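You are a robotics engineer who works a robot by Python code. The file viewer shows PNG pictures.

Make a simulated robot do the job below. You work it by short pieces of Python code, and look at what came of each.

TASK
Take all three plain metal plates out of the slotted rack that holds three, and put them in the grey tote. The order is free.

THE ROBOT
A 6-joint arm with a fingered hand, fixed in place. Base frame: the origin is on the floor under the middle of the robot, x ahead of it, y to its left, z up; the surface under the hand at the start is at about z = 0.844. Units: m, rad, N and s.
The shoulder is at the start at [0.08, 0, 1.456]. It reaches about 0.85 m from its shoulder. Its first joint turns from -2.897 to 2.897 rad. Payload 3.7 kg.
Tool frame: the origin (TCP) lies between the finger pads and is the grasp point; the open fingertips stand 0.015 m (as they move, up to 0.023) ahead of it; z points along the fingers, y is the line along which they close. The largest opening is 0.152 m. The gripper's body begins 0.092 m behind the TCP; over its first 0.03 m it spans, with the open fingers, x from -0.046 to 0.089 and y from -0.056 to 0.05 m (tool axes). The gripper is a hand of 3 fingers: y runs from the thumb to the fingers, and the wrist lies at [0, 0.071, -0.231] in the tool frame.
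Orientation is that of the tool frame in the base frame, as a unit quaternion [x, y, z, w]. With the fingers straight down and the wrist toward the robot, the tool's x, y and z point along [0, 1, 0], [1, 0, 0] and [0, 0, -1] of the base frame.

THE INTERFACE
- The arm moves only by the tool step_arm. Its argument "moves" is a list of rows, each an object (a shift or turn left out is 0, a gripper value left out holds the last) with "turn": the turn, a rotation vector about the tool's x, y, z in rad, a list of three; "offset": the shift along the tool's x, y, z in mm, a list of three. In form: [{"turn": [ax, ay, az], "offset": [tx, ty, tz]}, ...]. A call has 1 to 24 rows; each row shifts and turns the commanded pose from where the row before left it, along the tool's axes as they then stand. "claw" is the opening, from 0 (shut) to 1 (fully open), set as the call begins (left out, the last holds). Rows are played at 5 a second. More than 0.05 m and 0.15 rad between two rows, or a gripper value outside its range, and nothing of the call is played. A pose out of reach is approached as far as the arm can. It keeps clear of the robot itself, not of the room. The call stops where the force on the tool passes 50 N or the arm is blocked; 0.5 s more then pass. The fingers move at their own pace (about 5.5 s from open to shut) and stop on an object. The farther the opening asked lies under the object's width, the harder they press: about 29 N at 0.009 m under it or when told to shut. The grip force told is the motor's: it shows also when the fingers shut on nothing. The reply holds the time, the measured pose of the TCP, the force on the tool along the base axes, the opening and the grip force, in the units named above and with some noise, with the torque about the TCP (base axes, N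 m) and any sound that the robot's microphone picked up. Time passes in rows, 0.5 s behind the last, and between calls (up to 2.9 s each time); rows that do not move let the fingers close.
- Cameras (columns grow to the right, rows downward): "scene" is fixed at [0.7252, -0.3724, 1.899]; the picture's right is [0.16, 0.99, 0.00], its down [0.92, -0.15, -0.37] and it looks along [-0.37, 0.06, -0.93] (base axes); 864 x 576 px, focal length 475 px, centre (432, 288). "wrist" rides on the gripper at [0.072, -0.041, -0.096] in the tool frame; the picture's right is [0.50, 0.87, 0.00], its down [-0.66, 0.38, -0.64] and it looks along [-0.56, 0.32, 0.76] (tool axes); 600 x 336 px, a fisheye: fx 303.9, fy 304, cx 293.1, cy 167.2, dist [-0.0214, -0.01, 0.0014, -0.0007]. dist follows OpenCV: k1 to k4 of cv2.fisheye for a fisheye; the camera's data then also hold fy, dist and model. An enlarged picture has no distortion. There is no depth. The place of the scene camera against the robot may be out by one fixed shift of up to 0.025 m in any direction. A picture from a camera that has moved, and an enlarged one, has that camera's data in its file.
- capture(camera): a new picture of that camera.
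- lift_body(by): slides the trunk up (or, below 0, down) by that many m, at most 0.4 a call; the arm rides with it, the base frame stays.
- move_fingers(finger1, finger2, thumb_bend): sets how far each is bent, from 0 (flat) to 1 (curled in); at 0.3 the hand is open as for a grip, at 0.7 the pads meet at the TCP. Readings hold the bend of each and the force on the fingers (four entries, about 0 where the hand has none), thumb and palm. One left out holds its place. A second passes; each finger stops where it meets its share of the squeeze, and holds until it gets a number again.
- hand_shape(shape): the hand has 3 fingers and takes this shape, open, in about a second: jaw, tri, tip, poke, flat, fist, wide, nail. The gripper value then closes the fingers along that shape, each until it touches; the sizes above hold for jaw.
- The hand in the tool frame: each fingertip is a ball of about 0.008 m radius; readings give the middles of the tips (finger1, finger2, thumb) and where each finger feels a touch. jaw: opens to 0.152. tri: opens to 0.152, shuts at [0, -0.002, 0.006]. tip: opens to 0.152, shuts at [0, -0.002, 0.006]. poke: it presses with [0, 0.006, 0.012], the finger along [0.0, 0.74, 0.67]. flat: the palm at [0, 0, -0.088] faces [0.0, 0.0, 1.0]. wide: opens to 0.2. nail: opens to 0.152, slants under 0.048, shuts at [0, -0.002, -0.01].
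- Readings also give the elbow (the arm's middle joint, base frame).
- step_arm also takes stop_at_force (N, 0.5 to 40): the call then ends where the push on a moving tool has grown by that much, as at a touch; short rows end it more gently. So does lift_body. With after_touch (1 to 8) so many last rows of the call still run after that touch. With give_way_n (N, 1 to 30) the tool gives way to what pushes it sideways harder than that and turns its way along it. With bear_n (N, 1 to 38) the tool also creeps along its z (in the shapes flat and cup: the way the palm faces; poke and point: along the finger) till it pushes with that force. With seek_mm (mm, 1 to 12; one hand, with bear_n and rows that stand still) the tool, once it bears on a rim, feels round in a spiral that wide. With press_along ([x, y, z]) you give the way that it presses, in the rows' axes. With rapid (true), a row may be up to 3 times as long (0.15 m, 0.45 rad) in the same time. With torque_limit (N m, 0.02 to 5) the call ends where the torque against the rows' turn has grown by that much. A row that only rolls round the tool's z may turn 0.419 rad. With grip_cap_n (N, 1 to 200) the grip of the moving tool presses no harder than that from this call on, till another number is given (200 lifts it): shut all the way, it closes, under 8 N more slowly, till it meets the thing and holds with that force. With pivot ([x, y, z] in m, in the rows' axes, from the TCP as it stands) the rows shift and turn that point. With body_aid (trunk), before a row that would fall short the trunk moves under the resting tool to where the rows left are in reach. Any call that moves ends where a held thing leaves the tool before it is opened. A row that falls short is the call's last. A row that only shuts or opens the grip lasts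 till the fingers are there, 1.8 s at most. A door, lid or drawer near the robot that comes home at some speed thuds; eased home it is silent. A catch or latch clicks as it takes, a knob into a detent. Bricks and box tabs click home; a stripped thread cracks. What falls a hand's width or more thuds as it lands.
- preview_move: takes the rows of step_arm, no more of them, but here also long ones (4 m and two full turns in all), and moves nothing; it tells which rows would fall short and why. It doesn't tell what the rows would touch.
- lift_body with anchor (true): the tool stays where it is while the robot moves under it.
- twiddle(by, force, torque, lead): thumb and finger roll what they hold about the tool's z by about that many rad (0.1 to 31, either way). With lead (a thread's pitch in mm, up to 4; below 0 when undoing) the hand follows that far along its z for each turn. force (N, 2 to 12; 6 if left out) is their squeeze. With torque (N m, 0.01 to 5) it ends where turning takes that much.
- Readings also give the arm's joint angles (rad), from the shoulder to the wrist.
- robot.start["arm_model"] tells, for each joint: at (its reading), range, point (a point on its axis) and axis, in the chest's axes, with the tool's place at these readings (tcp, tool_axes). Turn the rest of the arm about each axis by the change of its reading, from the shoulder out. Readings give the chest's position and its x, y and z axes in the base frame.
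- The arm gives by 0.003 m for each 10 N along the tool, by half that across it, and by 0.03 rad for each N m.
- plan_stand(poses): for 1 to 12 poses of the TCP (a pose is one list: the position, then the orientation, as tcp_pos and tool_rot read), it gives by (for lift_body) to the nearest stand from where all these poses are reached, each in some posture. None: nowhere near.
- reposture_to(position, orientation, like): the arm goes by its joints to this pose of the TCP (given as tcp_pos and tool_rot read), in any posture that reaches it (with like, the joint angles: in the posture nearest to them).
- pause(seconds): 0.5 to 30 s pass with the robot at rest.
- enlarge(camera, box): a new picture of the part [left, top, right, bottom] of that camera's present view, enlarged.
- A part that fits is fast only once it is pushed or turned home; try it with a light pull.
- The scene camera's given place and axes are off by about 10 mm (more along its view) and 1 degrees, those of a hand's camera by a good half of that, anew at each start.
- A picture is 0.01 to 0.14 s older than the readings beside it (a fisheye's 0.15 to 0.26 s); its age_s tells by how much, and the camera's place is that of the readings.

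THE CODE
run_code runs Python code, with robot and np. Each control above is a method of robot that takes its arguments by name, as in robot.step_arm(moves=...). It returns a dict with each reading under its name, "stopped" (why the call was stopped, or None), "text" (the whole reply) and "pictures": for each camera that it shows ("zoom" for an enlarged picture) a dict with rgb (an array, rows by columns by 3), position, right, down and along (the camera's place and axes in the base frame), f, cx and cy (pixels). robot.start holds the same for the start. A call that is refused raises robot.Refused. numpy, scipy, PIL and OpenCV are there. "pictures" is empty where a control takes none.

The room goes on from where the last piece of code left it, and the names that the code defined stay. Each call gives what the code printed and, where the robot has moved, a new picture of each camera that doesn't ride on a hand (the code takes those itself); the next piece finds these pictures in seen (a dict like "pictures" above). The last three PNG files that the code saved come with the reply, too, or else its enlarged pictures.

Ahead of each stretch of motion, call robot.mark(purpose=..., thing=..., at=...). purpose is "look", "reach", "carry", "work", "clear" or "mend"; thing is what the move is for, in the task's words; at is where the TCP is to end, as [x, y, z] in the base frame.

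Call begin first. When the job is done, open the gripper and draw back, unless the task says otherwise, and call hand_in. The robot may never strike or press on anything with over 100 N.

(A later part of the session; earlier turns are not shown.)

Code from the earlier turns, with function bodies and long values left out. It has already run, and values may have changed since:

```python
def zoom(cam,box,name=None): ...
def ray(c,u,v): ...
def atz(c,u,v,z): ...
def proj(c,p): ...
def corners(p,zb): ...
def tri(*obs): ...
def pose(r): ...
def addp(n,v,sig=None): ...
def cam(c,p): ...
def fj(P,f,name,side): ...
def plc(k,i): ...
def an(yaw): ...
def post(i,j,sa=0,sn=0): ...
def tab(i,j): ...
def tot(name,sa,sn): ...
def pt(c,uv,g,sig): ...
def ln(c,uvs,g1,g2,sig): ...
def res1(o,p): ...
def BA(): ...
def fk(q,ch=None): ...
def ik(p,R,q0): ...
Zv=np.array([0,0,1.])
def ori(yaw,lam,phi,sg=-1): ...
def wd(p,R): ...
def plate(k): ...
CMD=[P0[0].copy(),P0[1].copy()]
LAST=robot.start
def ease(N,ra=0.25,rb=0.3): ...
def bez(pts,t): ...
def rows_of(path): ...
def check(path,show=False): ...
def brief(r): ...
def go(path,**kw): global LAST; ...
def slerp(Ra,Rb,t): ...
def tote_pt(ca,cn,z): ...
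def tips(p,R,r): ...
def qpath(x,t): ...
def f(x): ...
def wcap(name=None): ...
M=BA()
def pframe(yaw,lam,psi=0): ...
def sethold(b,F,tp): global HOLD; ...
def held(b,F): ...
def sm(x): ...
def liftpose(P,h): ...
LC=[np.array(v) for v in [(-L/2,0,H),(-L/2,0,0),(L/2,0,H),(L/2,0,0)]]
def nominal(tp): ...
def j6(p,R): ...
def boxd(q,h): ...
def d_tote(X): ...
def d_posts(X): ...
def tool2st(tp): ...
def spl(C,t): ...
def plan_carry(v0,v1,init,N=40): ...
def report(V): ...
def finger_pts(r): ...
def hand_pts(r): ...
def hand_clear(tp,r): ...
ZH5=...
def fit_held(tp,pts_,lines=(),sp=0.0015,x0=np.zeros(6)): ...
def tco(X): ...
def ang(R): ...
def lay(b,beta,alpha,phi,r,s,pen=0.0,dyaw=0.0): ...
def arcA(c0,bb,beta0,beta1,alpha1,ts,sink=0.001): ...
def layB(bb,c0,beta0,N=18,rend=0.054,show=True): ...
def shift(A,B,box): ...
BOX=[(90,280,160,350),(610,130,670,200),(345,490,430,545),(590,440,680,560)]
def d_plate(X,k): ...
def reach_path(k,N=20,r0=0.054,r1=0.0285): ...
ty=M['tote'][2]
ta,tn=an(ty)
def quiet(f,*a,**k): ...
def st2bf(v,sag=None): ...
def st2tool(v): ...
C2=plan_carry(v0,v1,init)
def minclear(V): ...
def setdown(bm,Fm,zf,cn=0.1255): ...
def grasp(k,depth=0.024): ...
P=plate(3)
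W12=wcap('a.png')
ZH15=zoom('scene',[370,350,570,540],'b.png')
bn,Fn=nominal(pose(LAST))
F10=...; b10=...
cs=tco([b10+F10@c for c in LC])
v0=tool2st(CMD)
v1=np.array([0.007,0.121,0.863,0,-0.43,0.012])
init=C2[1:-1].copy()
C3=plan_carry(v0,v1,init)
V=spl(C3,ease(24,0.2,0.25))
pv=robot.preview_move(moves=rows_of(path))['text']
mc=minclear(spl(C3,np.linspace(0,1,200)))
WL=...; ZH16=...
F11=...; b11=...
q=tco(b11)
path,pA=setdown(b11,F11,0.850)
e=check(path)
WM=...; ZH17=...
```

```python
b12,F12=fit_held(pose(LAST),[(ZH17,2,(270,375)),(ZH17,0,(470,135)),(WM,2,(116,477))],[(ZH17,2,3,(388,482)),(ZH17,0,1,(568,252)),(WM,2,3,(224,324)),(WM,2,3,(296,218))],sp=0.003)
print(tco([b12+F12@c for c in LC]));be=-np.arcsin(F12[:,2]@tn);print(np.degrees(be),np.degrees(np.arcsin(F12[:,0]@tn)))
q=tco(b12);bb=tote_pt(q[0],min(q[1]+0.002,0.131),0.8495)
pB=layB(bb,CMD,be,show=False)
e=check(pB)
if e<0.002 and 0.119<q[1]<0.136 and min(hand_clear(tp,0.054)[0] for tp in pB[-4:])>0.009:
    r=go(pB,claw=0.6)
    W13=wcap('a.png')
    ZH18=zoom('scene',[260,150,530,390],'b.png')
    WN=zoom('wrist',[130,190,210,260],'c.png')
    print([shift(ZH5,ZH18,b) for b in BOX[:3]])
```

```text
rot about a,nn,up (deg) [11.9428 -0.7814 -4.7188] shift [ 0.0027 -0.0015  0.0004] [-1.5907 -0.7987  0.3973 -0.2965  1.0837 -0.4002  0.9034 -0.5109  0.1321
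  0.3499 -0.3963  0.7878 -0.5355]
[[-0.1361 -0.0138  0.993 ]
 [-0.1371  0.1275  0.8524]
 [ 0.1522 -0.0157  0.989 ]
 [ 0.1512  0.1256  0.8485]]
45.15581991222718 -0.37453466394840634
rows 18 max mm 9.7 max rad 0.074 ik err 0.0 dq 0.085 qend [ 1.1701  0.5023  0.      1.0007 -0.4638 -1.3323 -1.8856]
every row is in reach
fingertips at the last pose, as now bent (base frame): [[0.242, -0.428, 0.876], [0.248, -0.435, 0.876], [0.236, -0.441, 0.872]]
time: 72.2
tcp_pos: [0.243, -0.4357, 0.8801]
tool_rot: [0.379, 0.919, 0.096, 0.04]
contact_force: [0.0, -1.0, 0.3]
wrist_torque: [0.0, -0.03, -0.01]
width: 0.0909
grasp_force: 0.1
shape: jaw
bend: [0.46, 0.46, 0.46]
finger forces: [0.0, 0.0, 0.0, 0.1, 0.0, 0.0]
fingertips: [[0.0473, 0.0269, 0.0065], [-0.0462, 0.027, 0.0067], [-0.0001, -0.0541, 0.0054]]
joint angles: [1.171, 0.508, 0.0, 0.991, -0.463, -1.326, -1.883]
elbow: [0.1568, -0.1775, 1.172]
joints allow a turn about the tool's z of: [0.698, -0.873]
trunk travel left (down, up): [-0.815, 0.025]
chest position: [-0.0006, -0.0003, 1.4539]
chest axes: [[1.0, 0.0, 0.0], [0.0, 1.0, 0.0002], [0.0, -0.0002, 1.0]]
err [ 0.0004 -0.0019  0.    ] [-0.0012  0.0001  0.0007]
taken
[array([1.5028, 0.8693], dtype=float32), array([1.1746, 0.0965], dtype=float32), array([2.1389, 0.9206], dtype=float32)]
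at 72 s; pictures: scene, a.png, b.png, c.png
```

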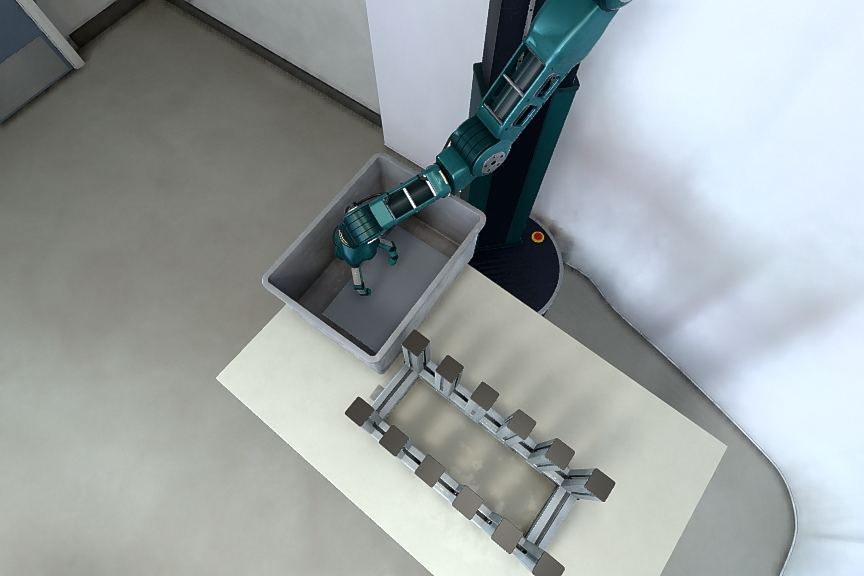

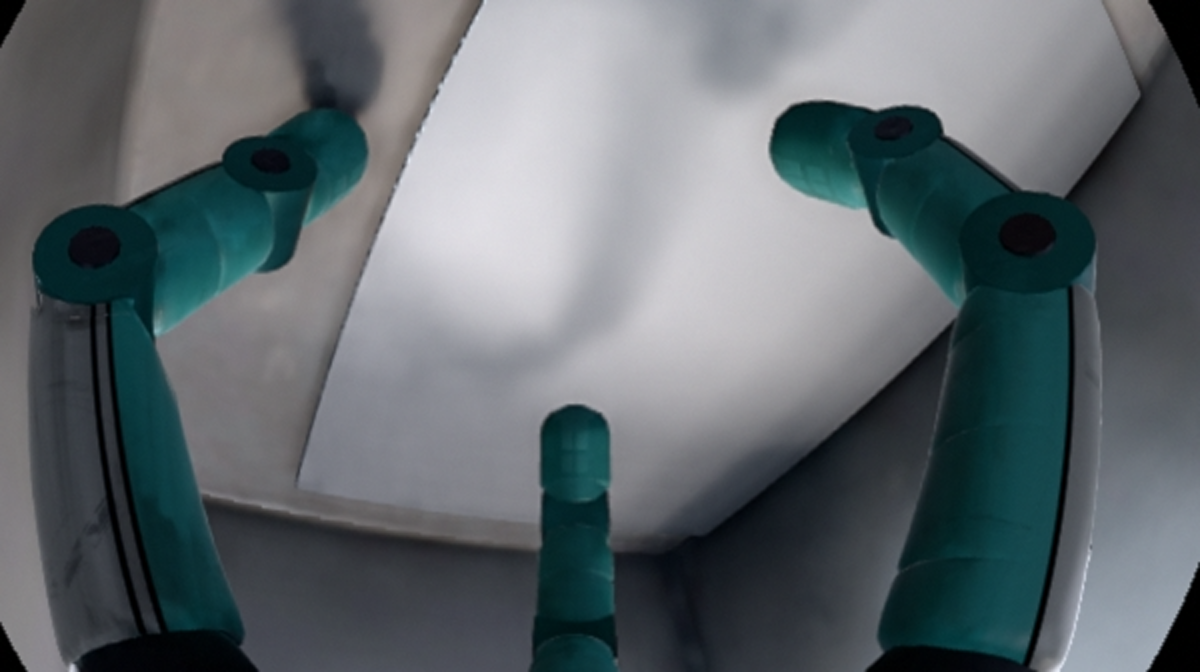

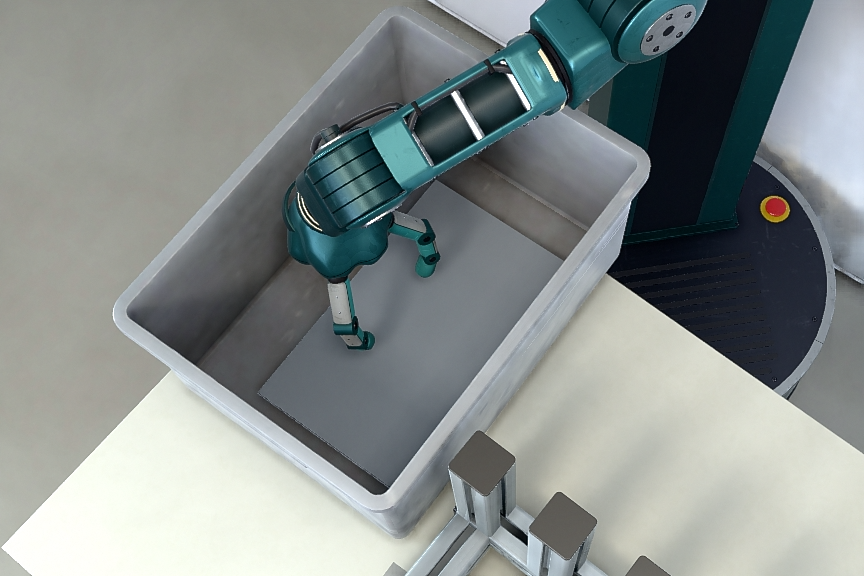

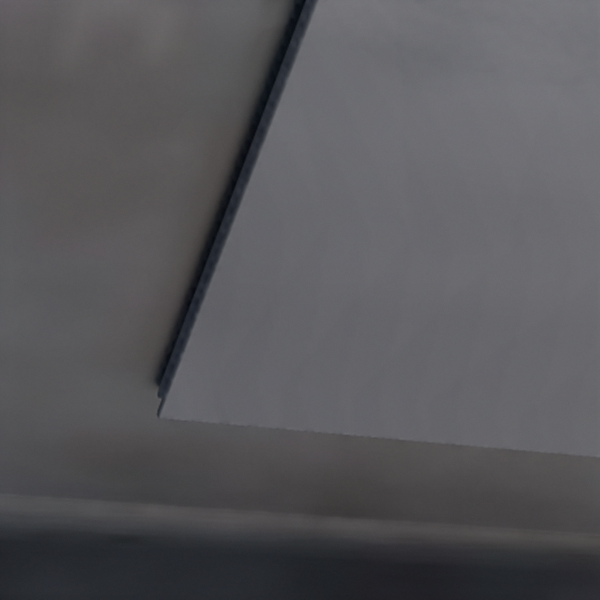

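```python
p0,R0=CMD;pe_=tote_pt(0.04,-0.01,1.15);Re=ori(ty,-0.1,np.radians(22),1)
path=[(bez([p0,p0+Zv*0.09+tn*0.022,pe_],t),slerp(R0,Re,t)) for t in ease(12,0.3,0.35)]
cl=[hand_clear(tp,min(0.084,0.054+0.0138*0.2*(i+2)))[0] for i,tp in enumerate(path)];print(np.round(cl,3))
e=check(path)
pv=robot.preview_move(moves=rows_of(path))['text']
if e<0.002 and min(cl)>0.01 and 'would fall short' not in pv:
    robot.mark(purpose='clear',thing='grey tote with the three plates',at=pe_.tolist())
    r=go(path,claw=1.0)
    W14=wcap()
    WO=zoom('wrist',[100,0,500,100],'a.png')
    ZH19=zoom('scene',[240,140,660,576],'b.png')
```

```text
[0.016 0.019 0.023 0.028 0.032 0.034 0.036 0.04  0.059 0.082 0.101 0.108]
rows 12 max mm 34.1 max rad 0.044 ik err 0.0 dq 0.134 qend [ 1.0981  0.5333  0.      1.9769 -0.5049 -1.9365 -2.0519]
every row is in reach
fingertips at the last pose, as now bent (base frame): [[0.274, -0.391, 1.13], [0.333, -0.454, 1.165], [0.247, -0.48, 1.139]]
time: 75.0
tcp_pos: [0.2818, -0.4403, 1.1495]
tool_rot: [0.379, 0.904, -0.029, 0.196]
contact_force: [0.4, 0.0, -0.3]
wrist_torque: [0.03, 0.02, -0.04]
width: 0.1515
grasp_force: 0.2
shape: jaw
bend: [0.3, 0.3, 0.3]
finger forces: [0.1, 0.0, 0.0, 0.1, 0.0, 0.0]
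fingertips: [[0.0736, 0.0418, 0.0075], [-0.0729, 0.0418, 0.0059], [-0.0002, -0.0851, 0.0059]]
joint angles: [1.098, 0.531, 0.0, 1.984, -0.503, -1.934, -2.058]
elbow: [0.1734, -0.1795, 1.1773]
joints allow a turn about the tool's z of: [0.0, -1.047]
trunk travel left (down, up): [-0.815, 0.025]
chest position: [-0.0005, -0.0004, 1.4539]
chest axes: [[1.0, 0.0, -0.0001], [0.0, 1.0, 0.0002], [0.0001, -0.0002, 1.0]]
err [-0.0014  0.0003 -0.0005] [-0.0053 -0.      0.0076]
taken
at 75 s; pictures: scene, a.png, b.png
```

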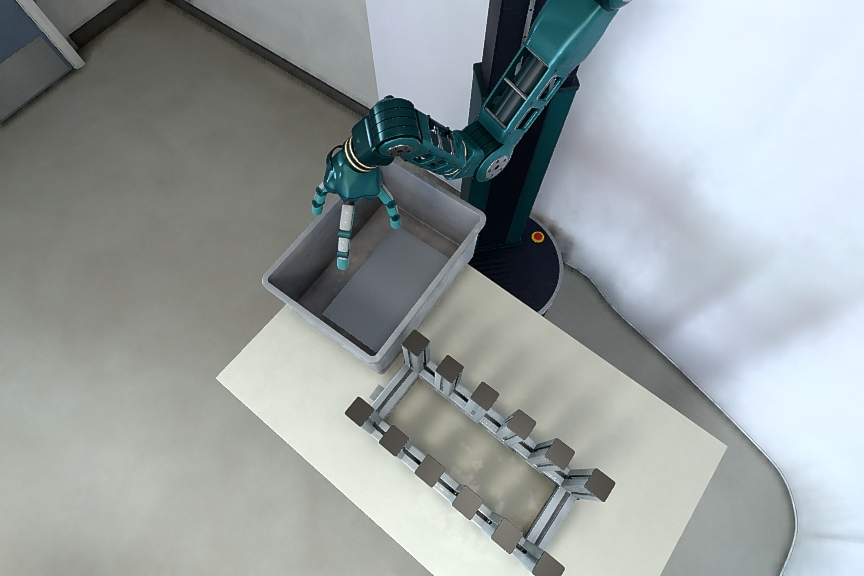

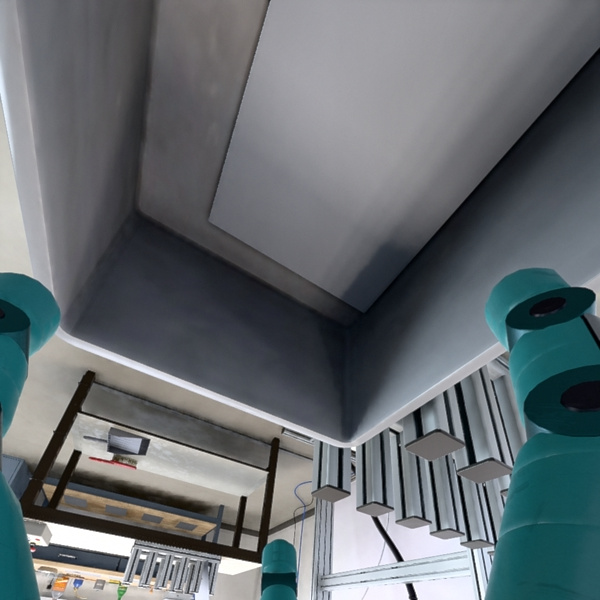

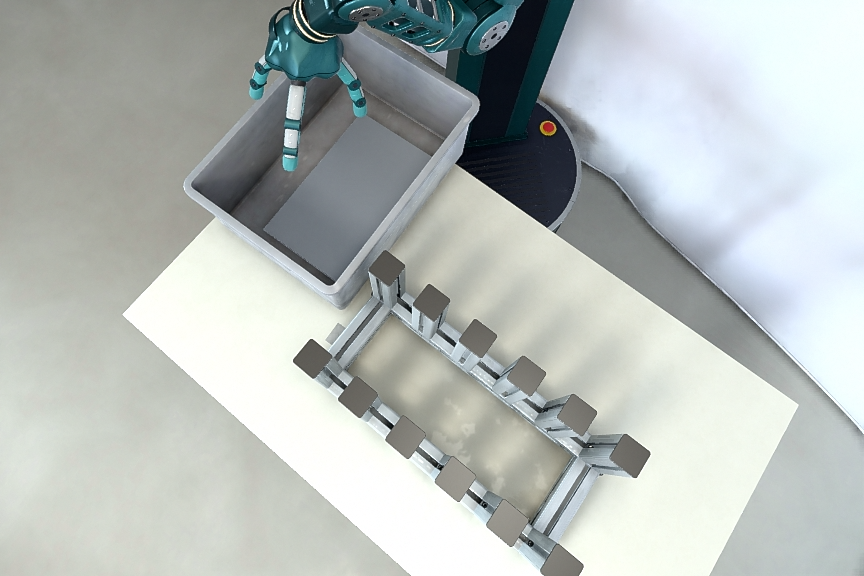

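Request:
hand_in()

```text
Handed in.
```

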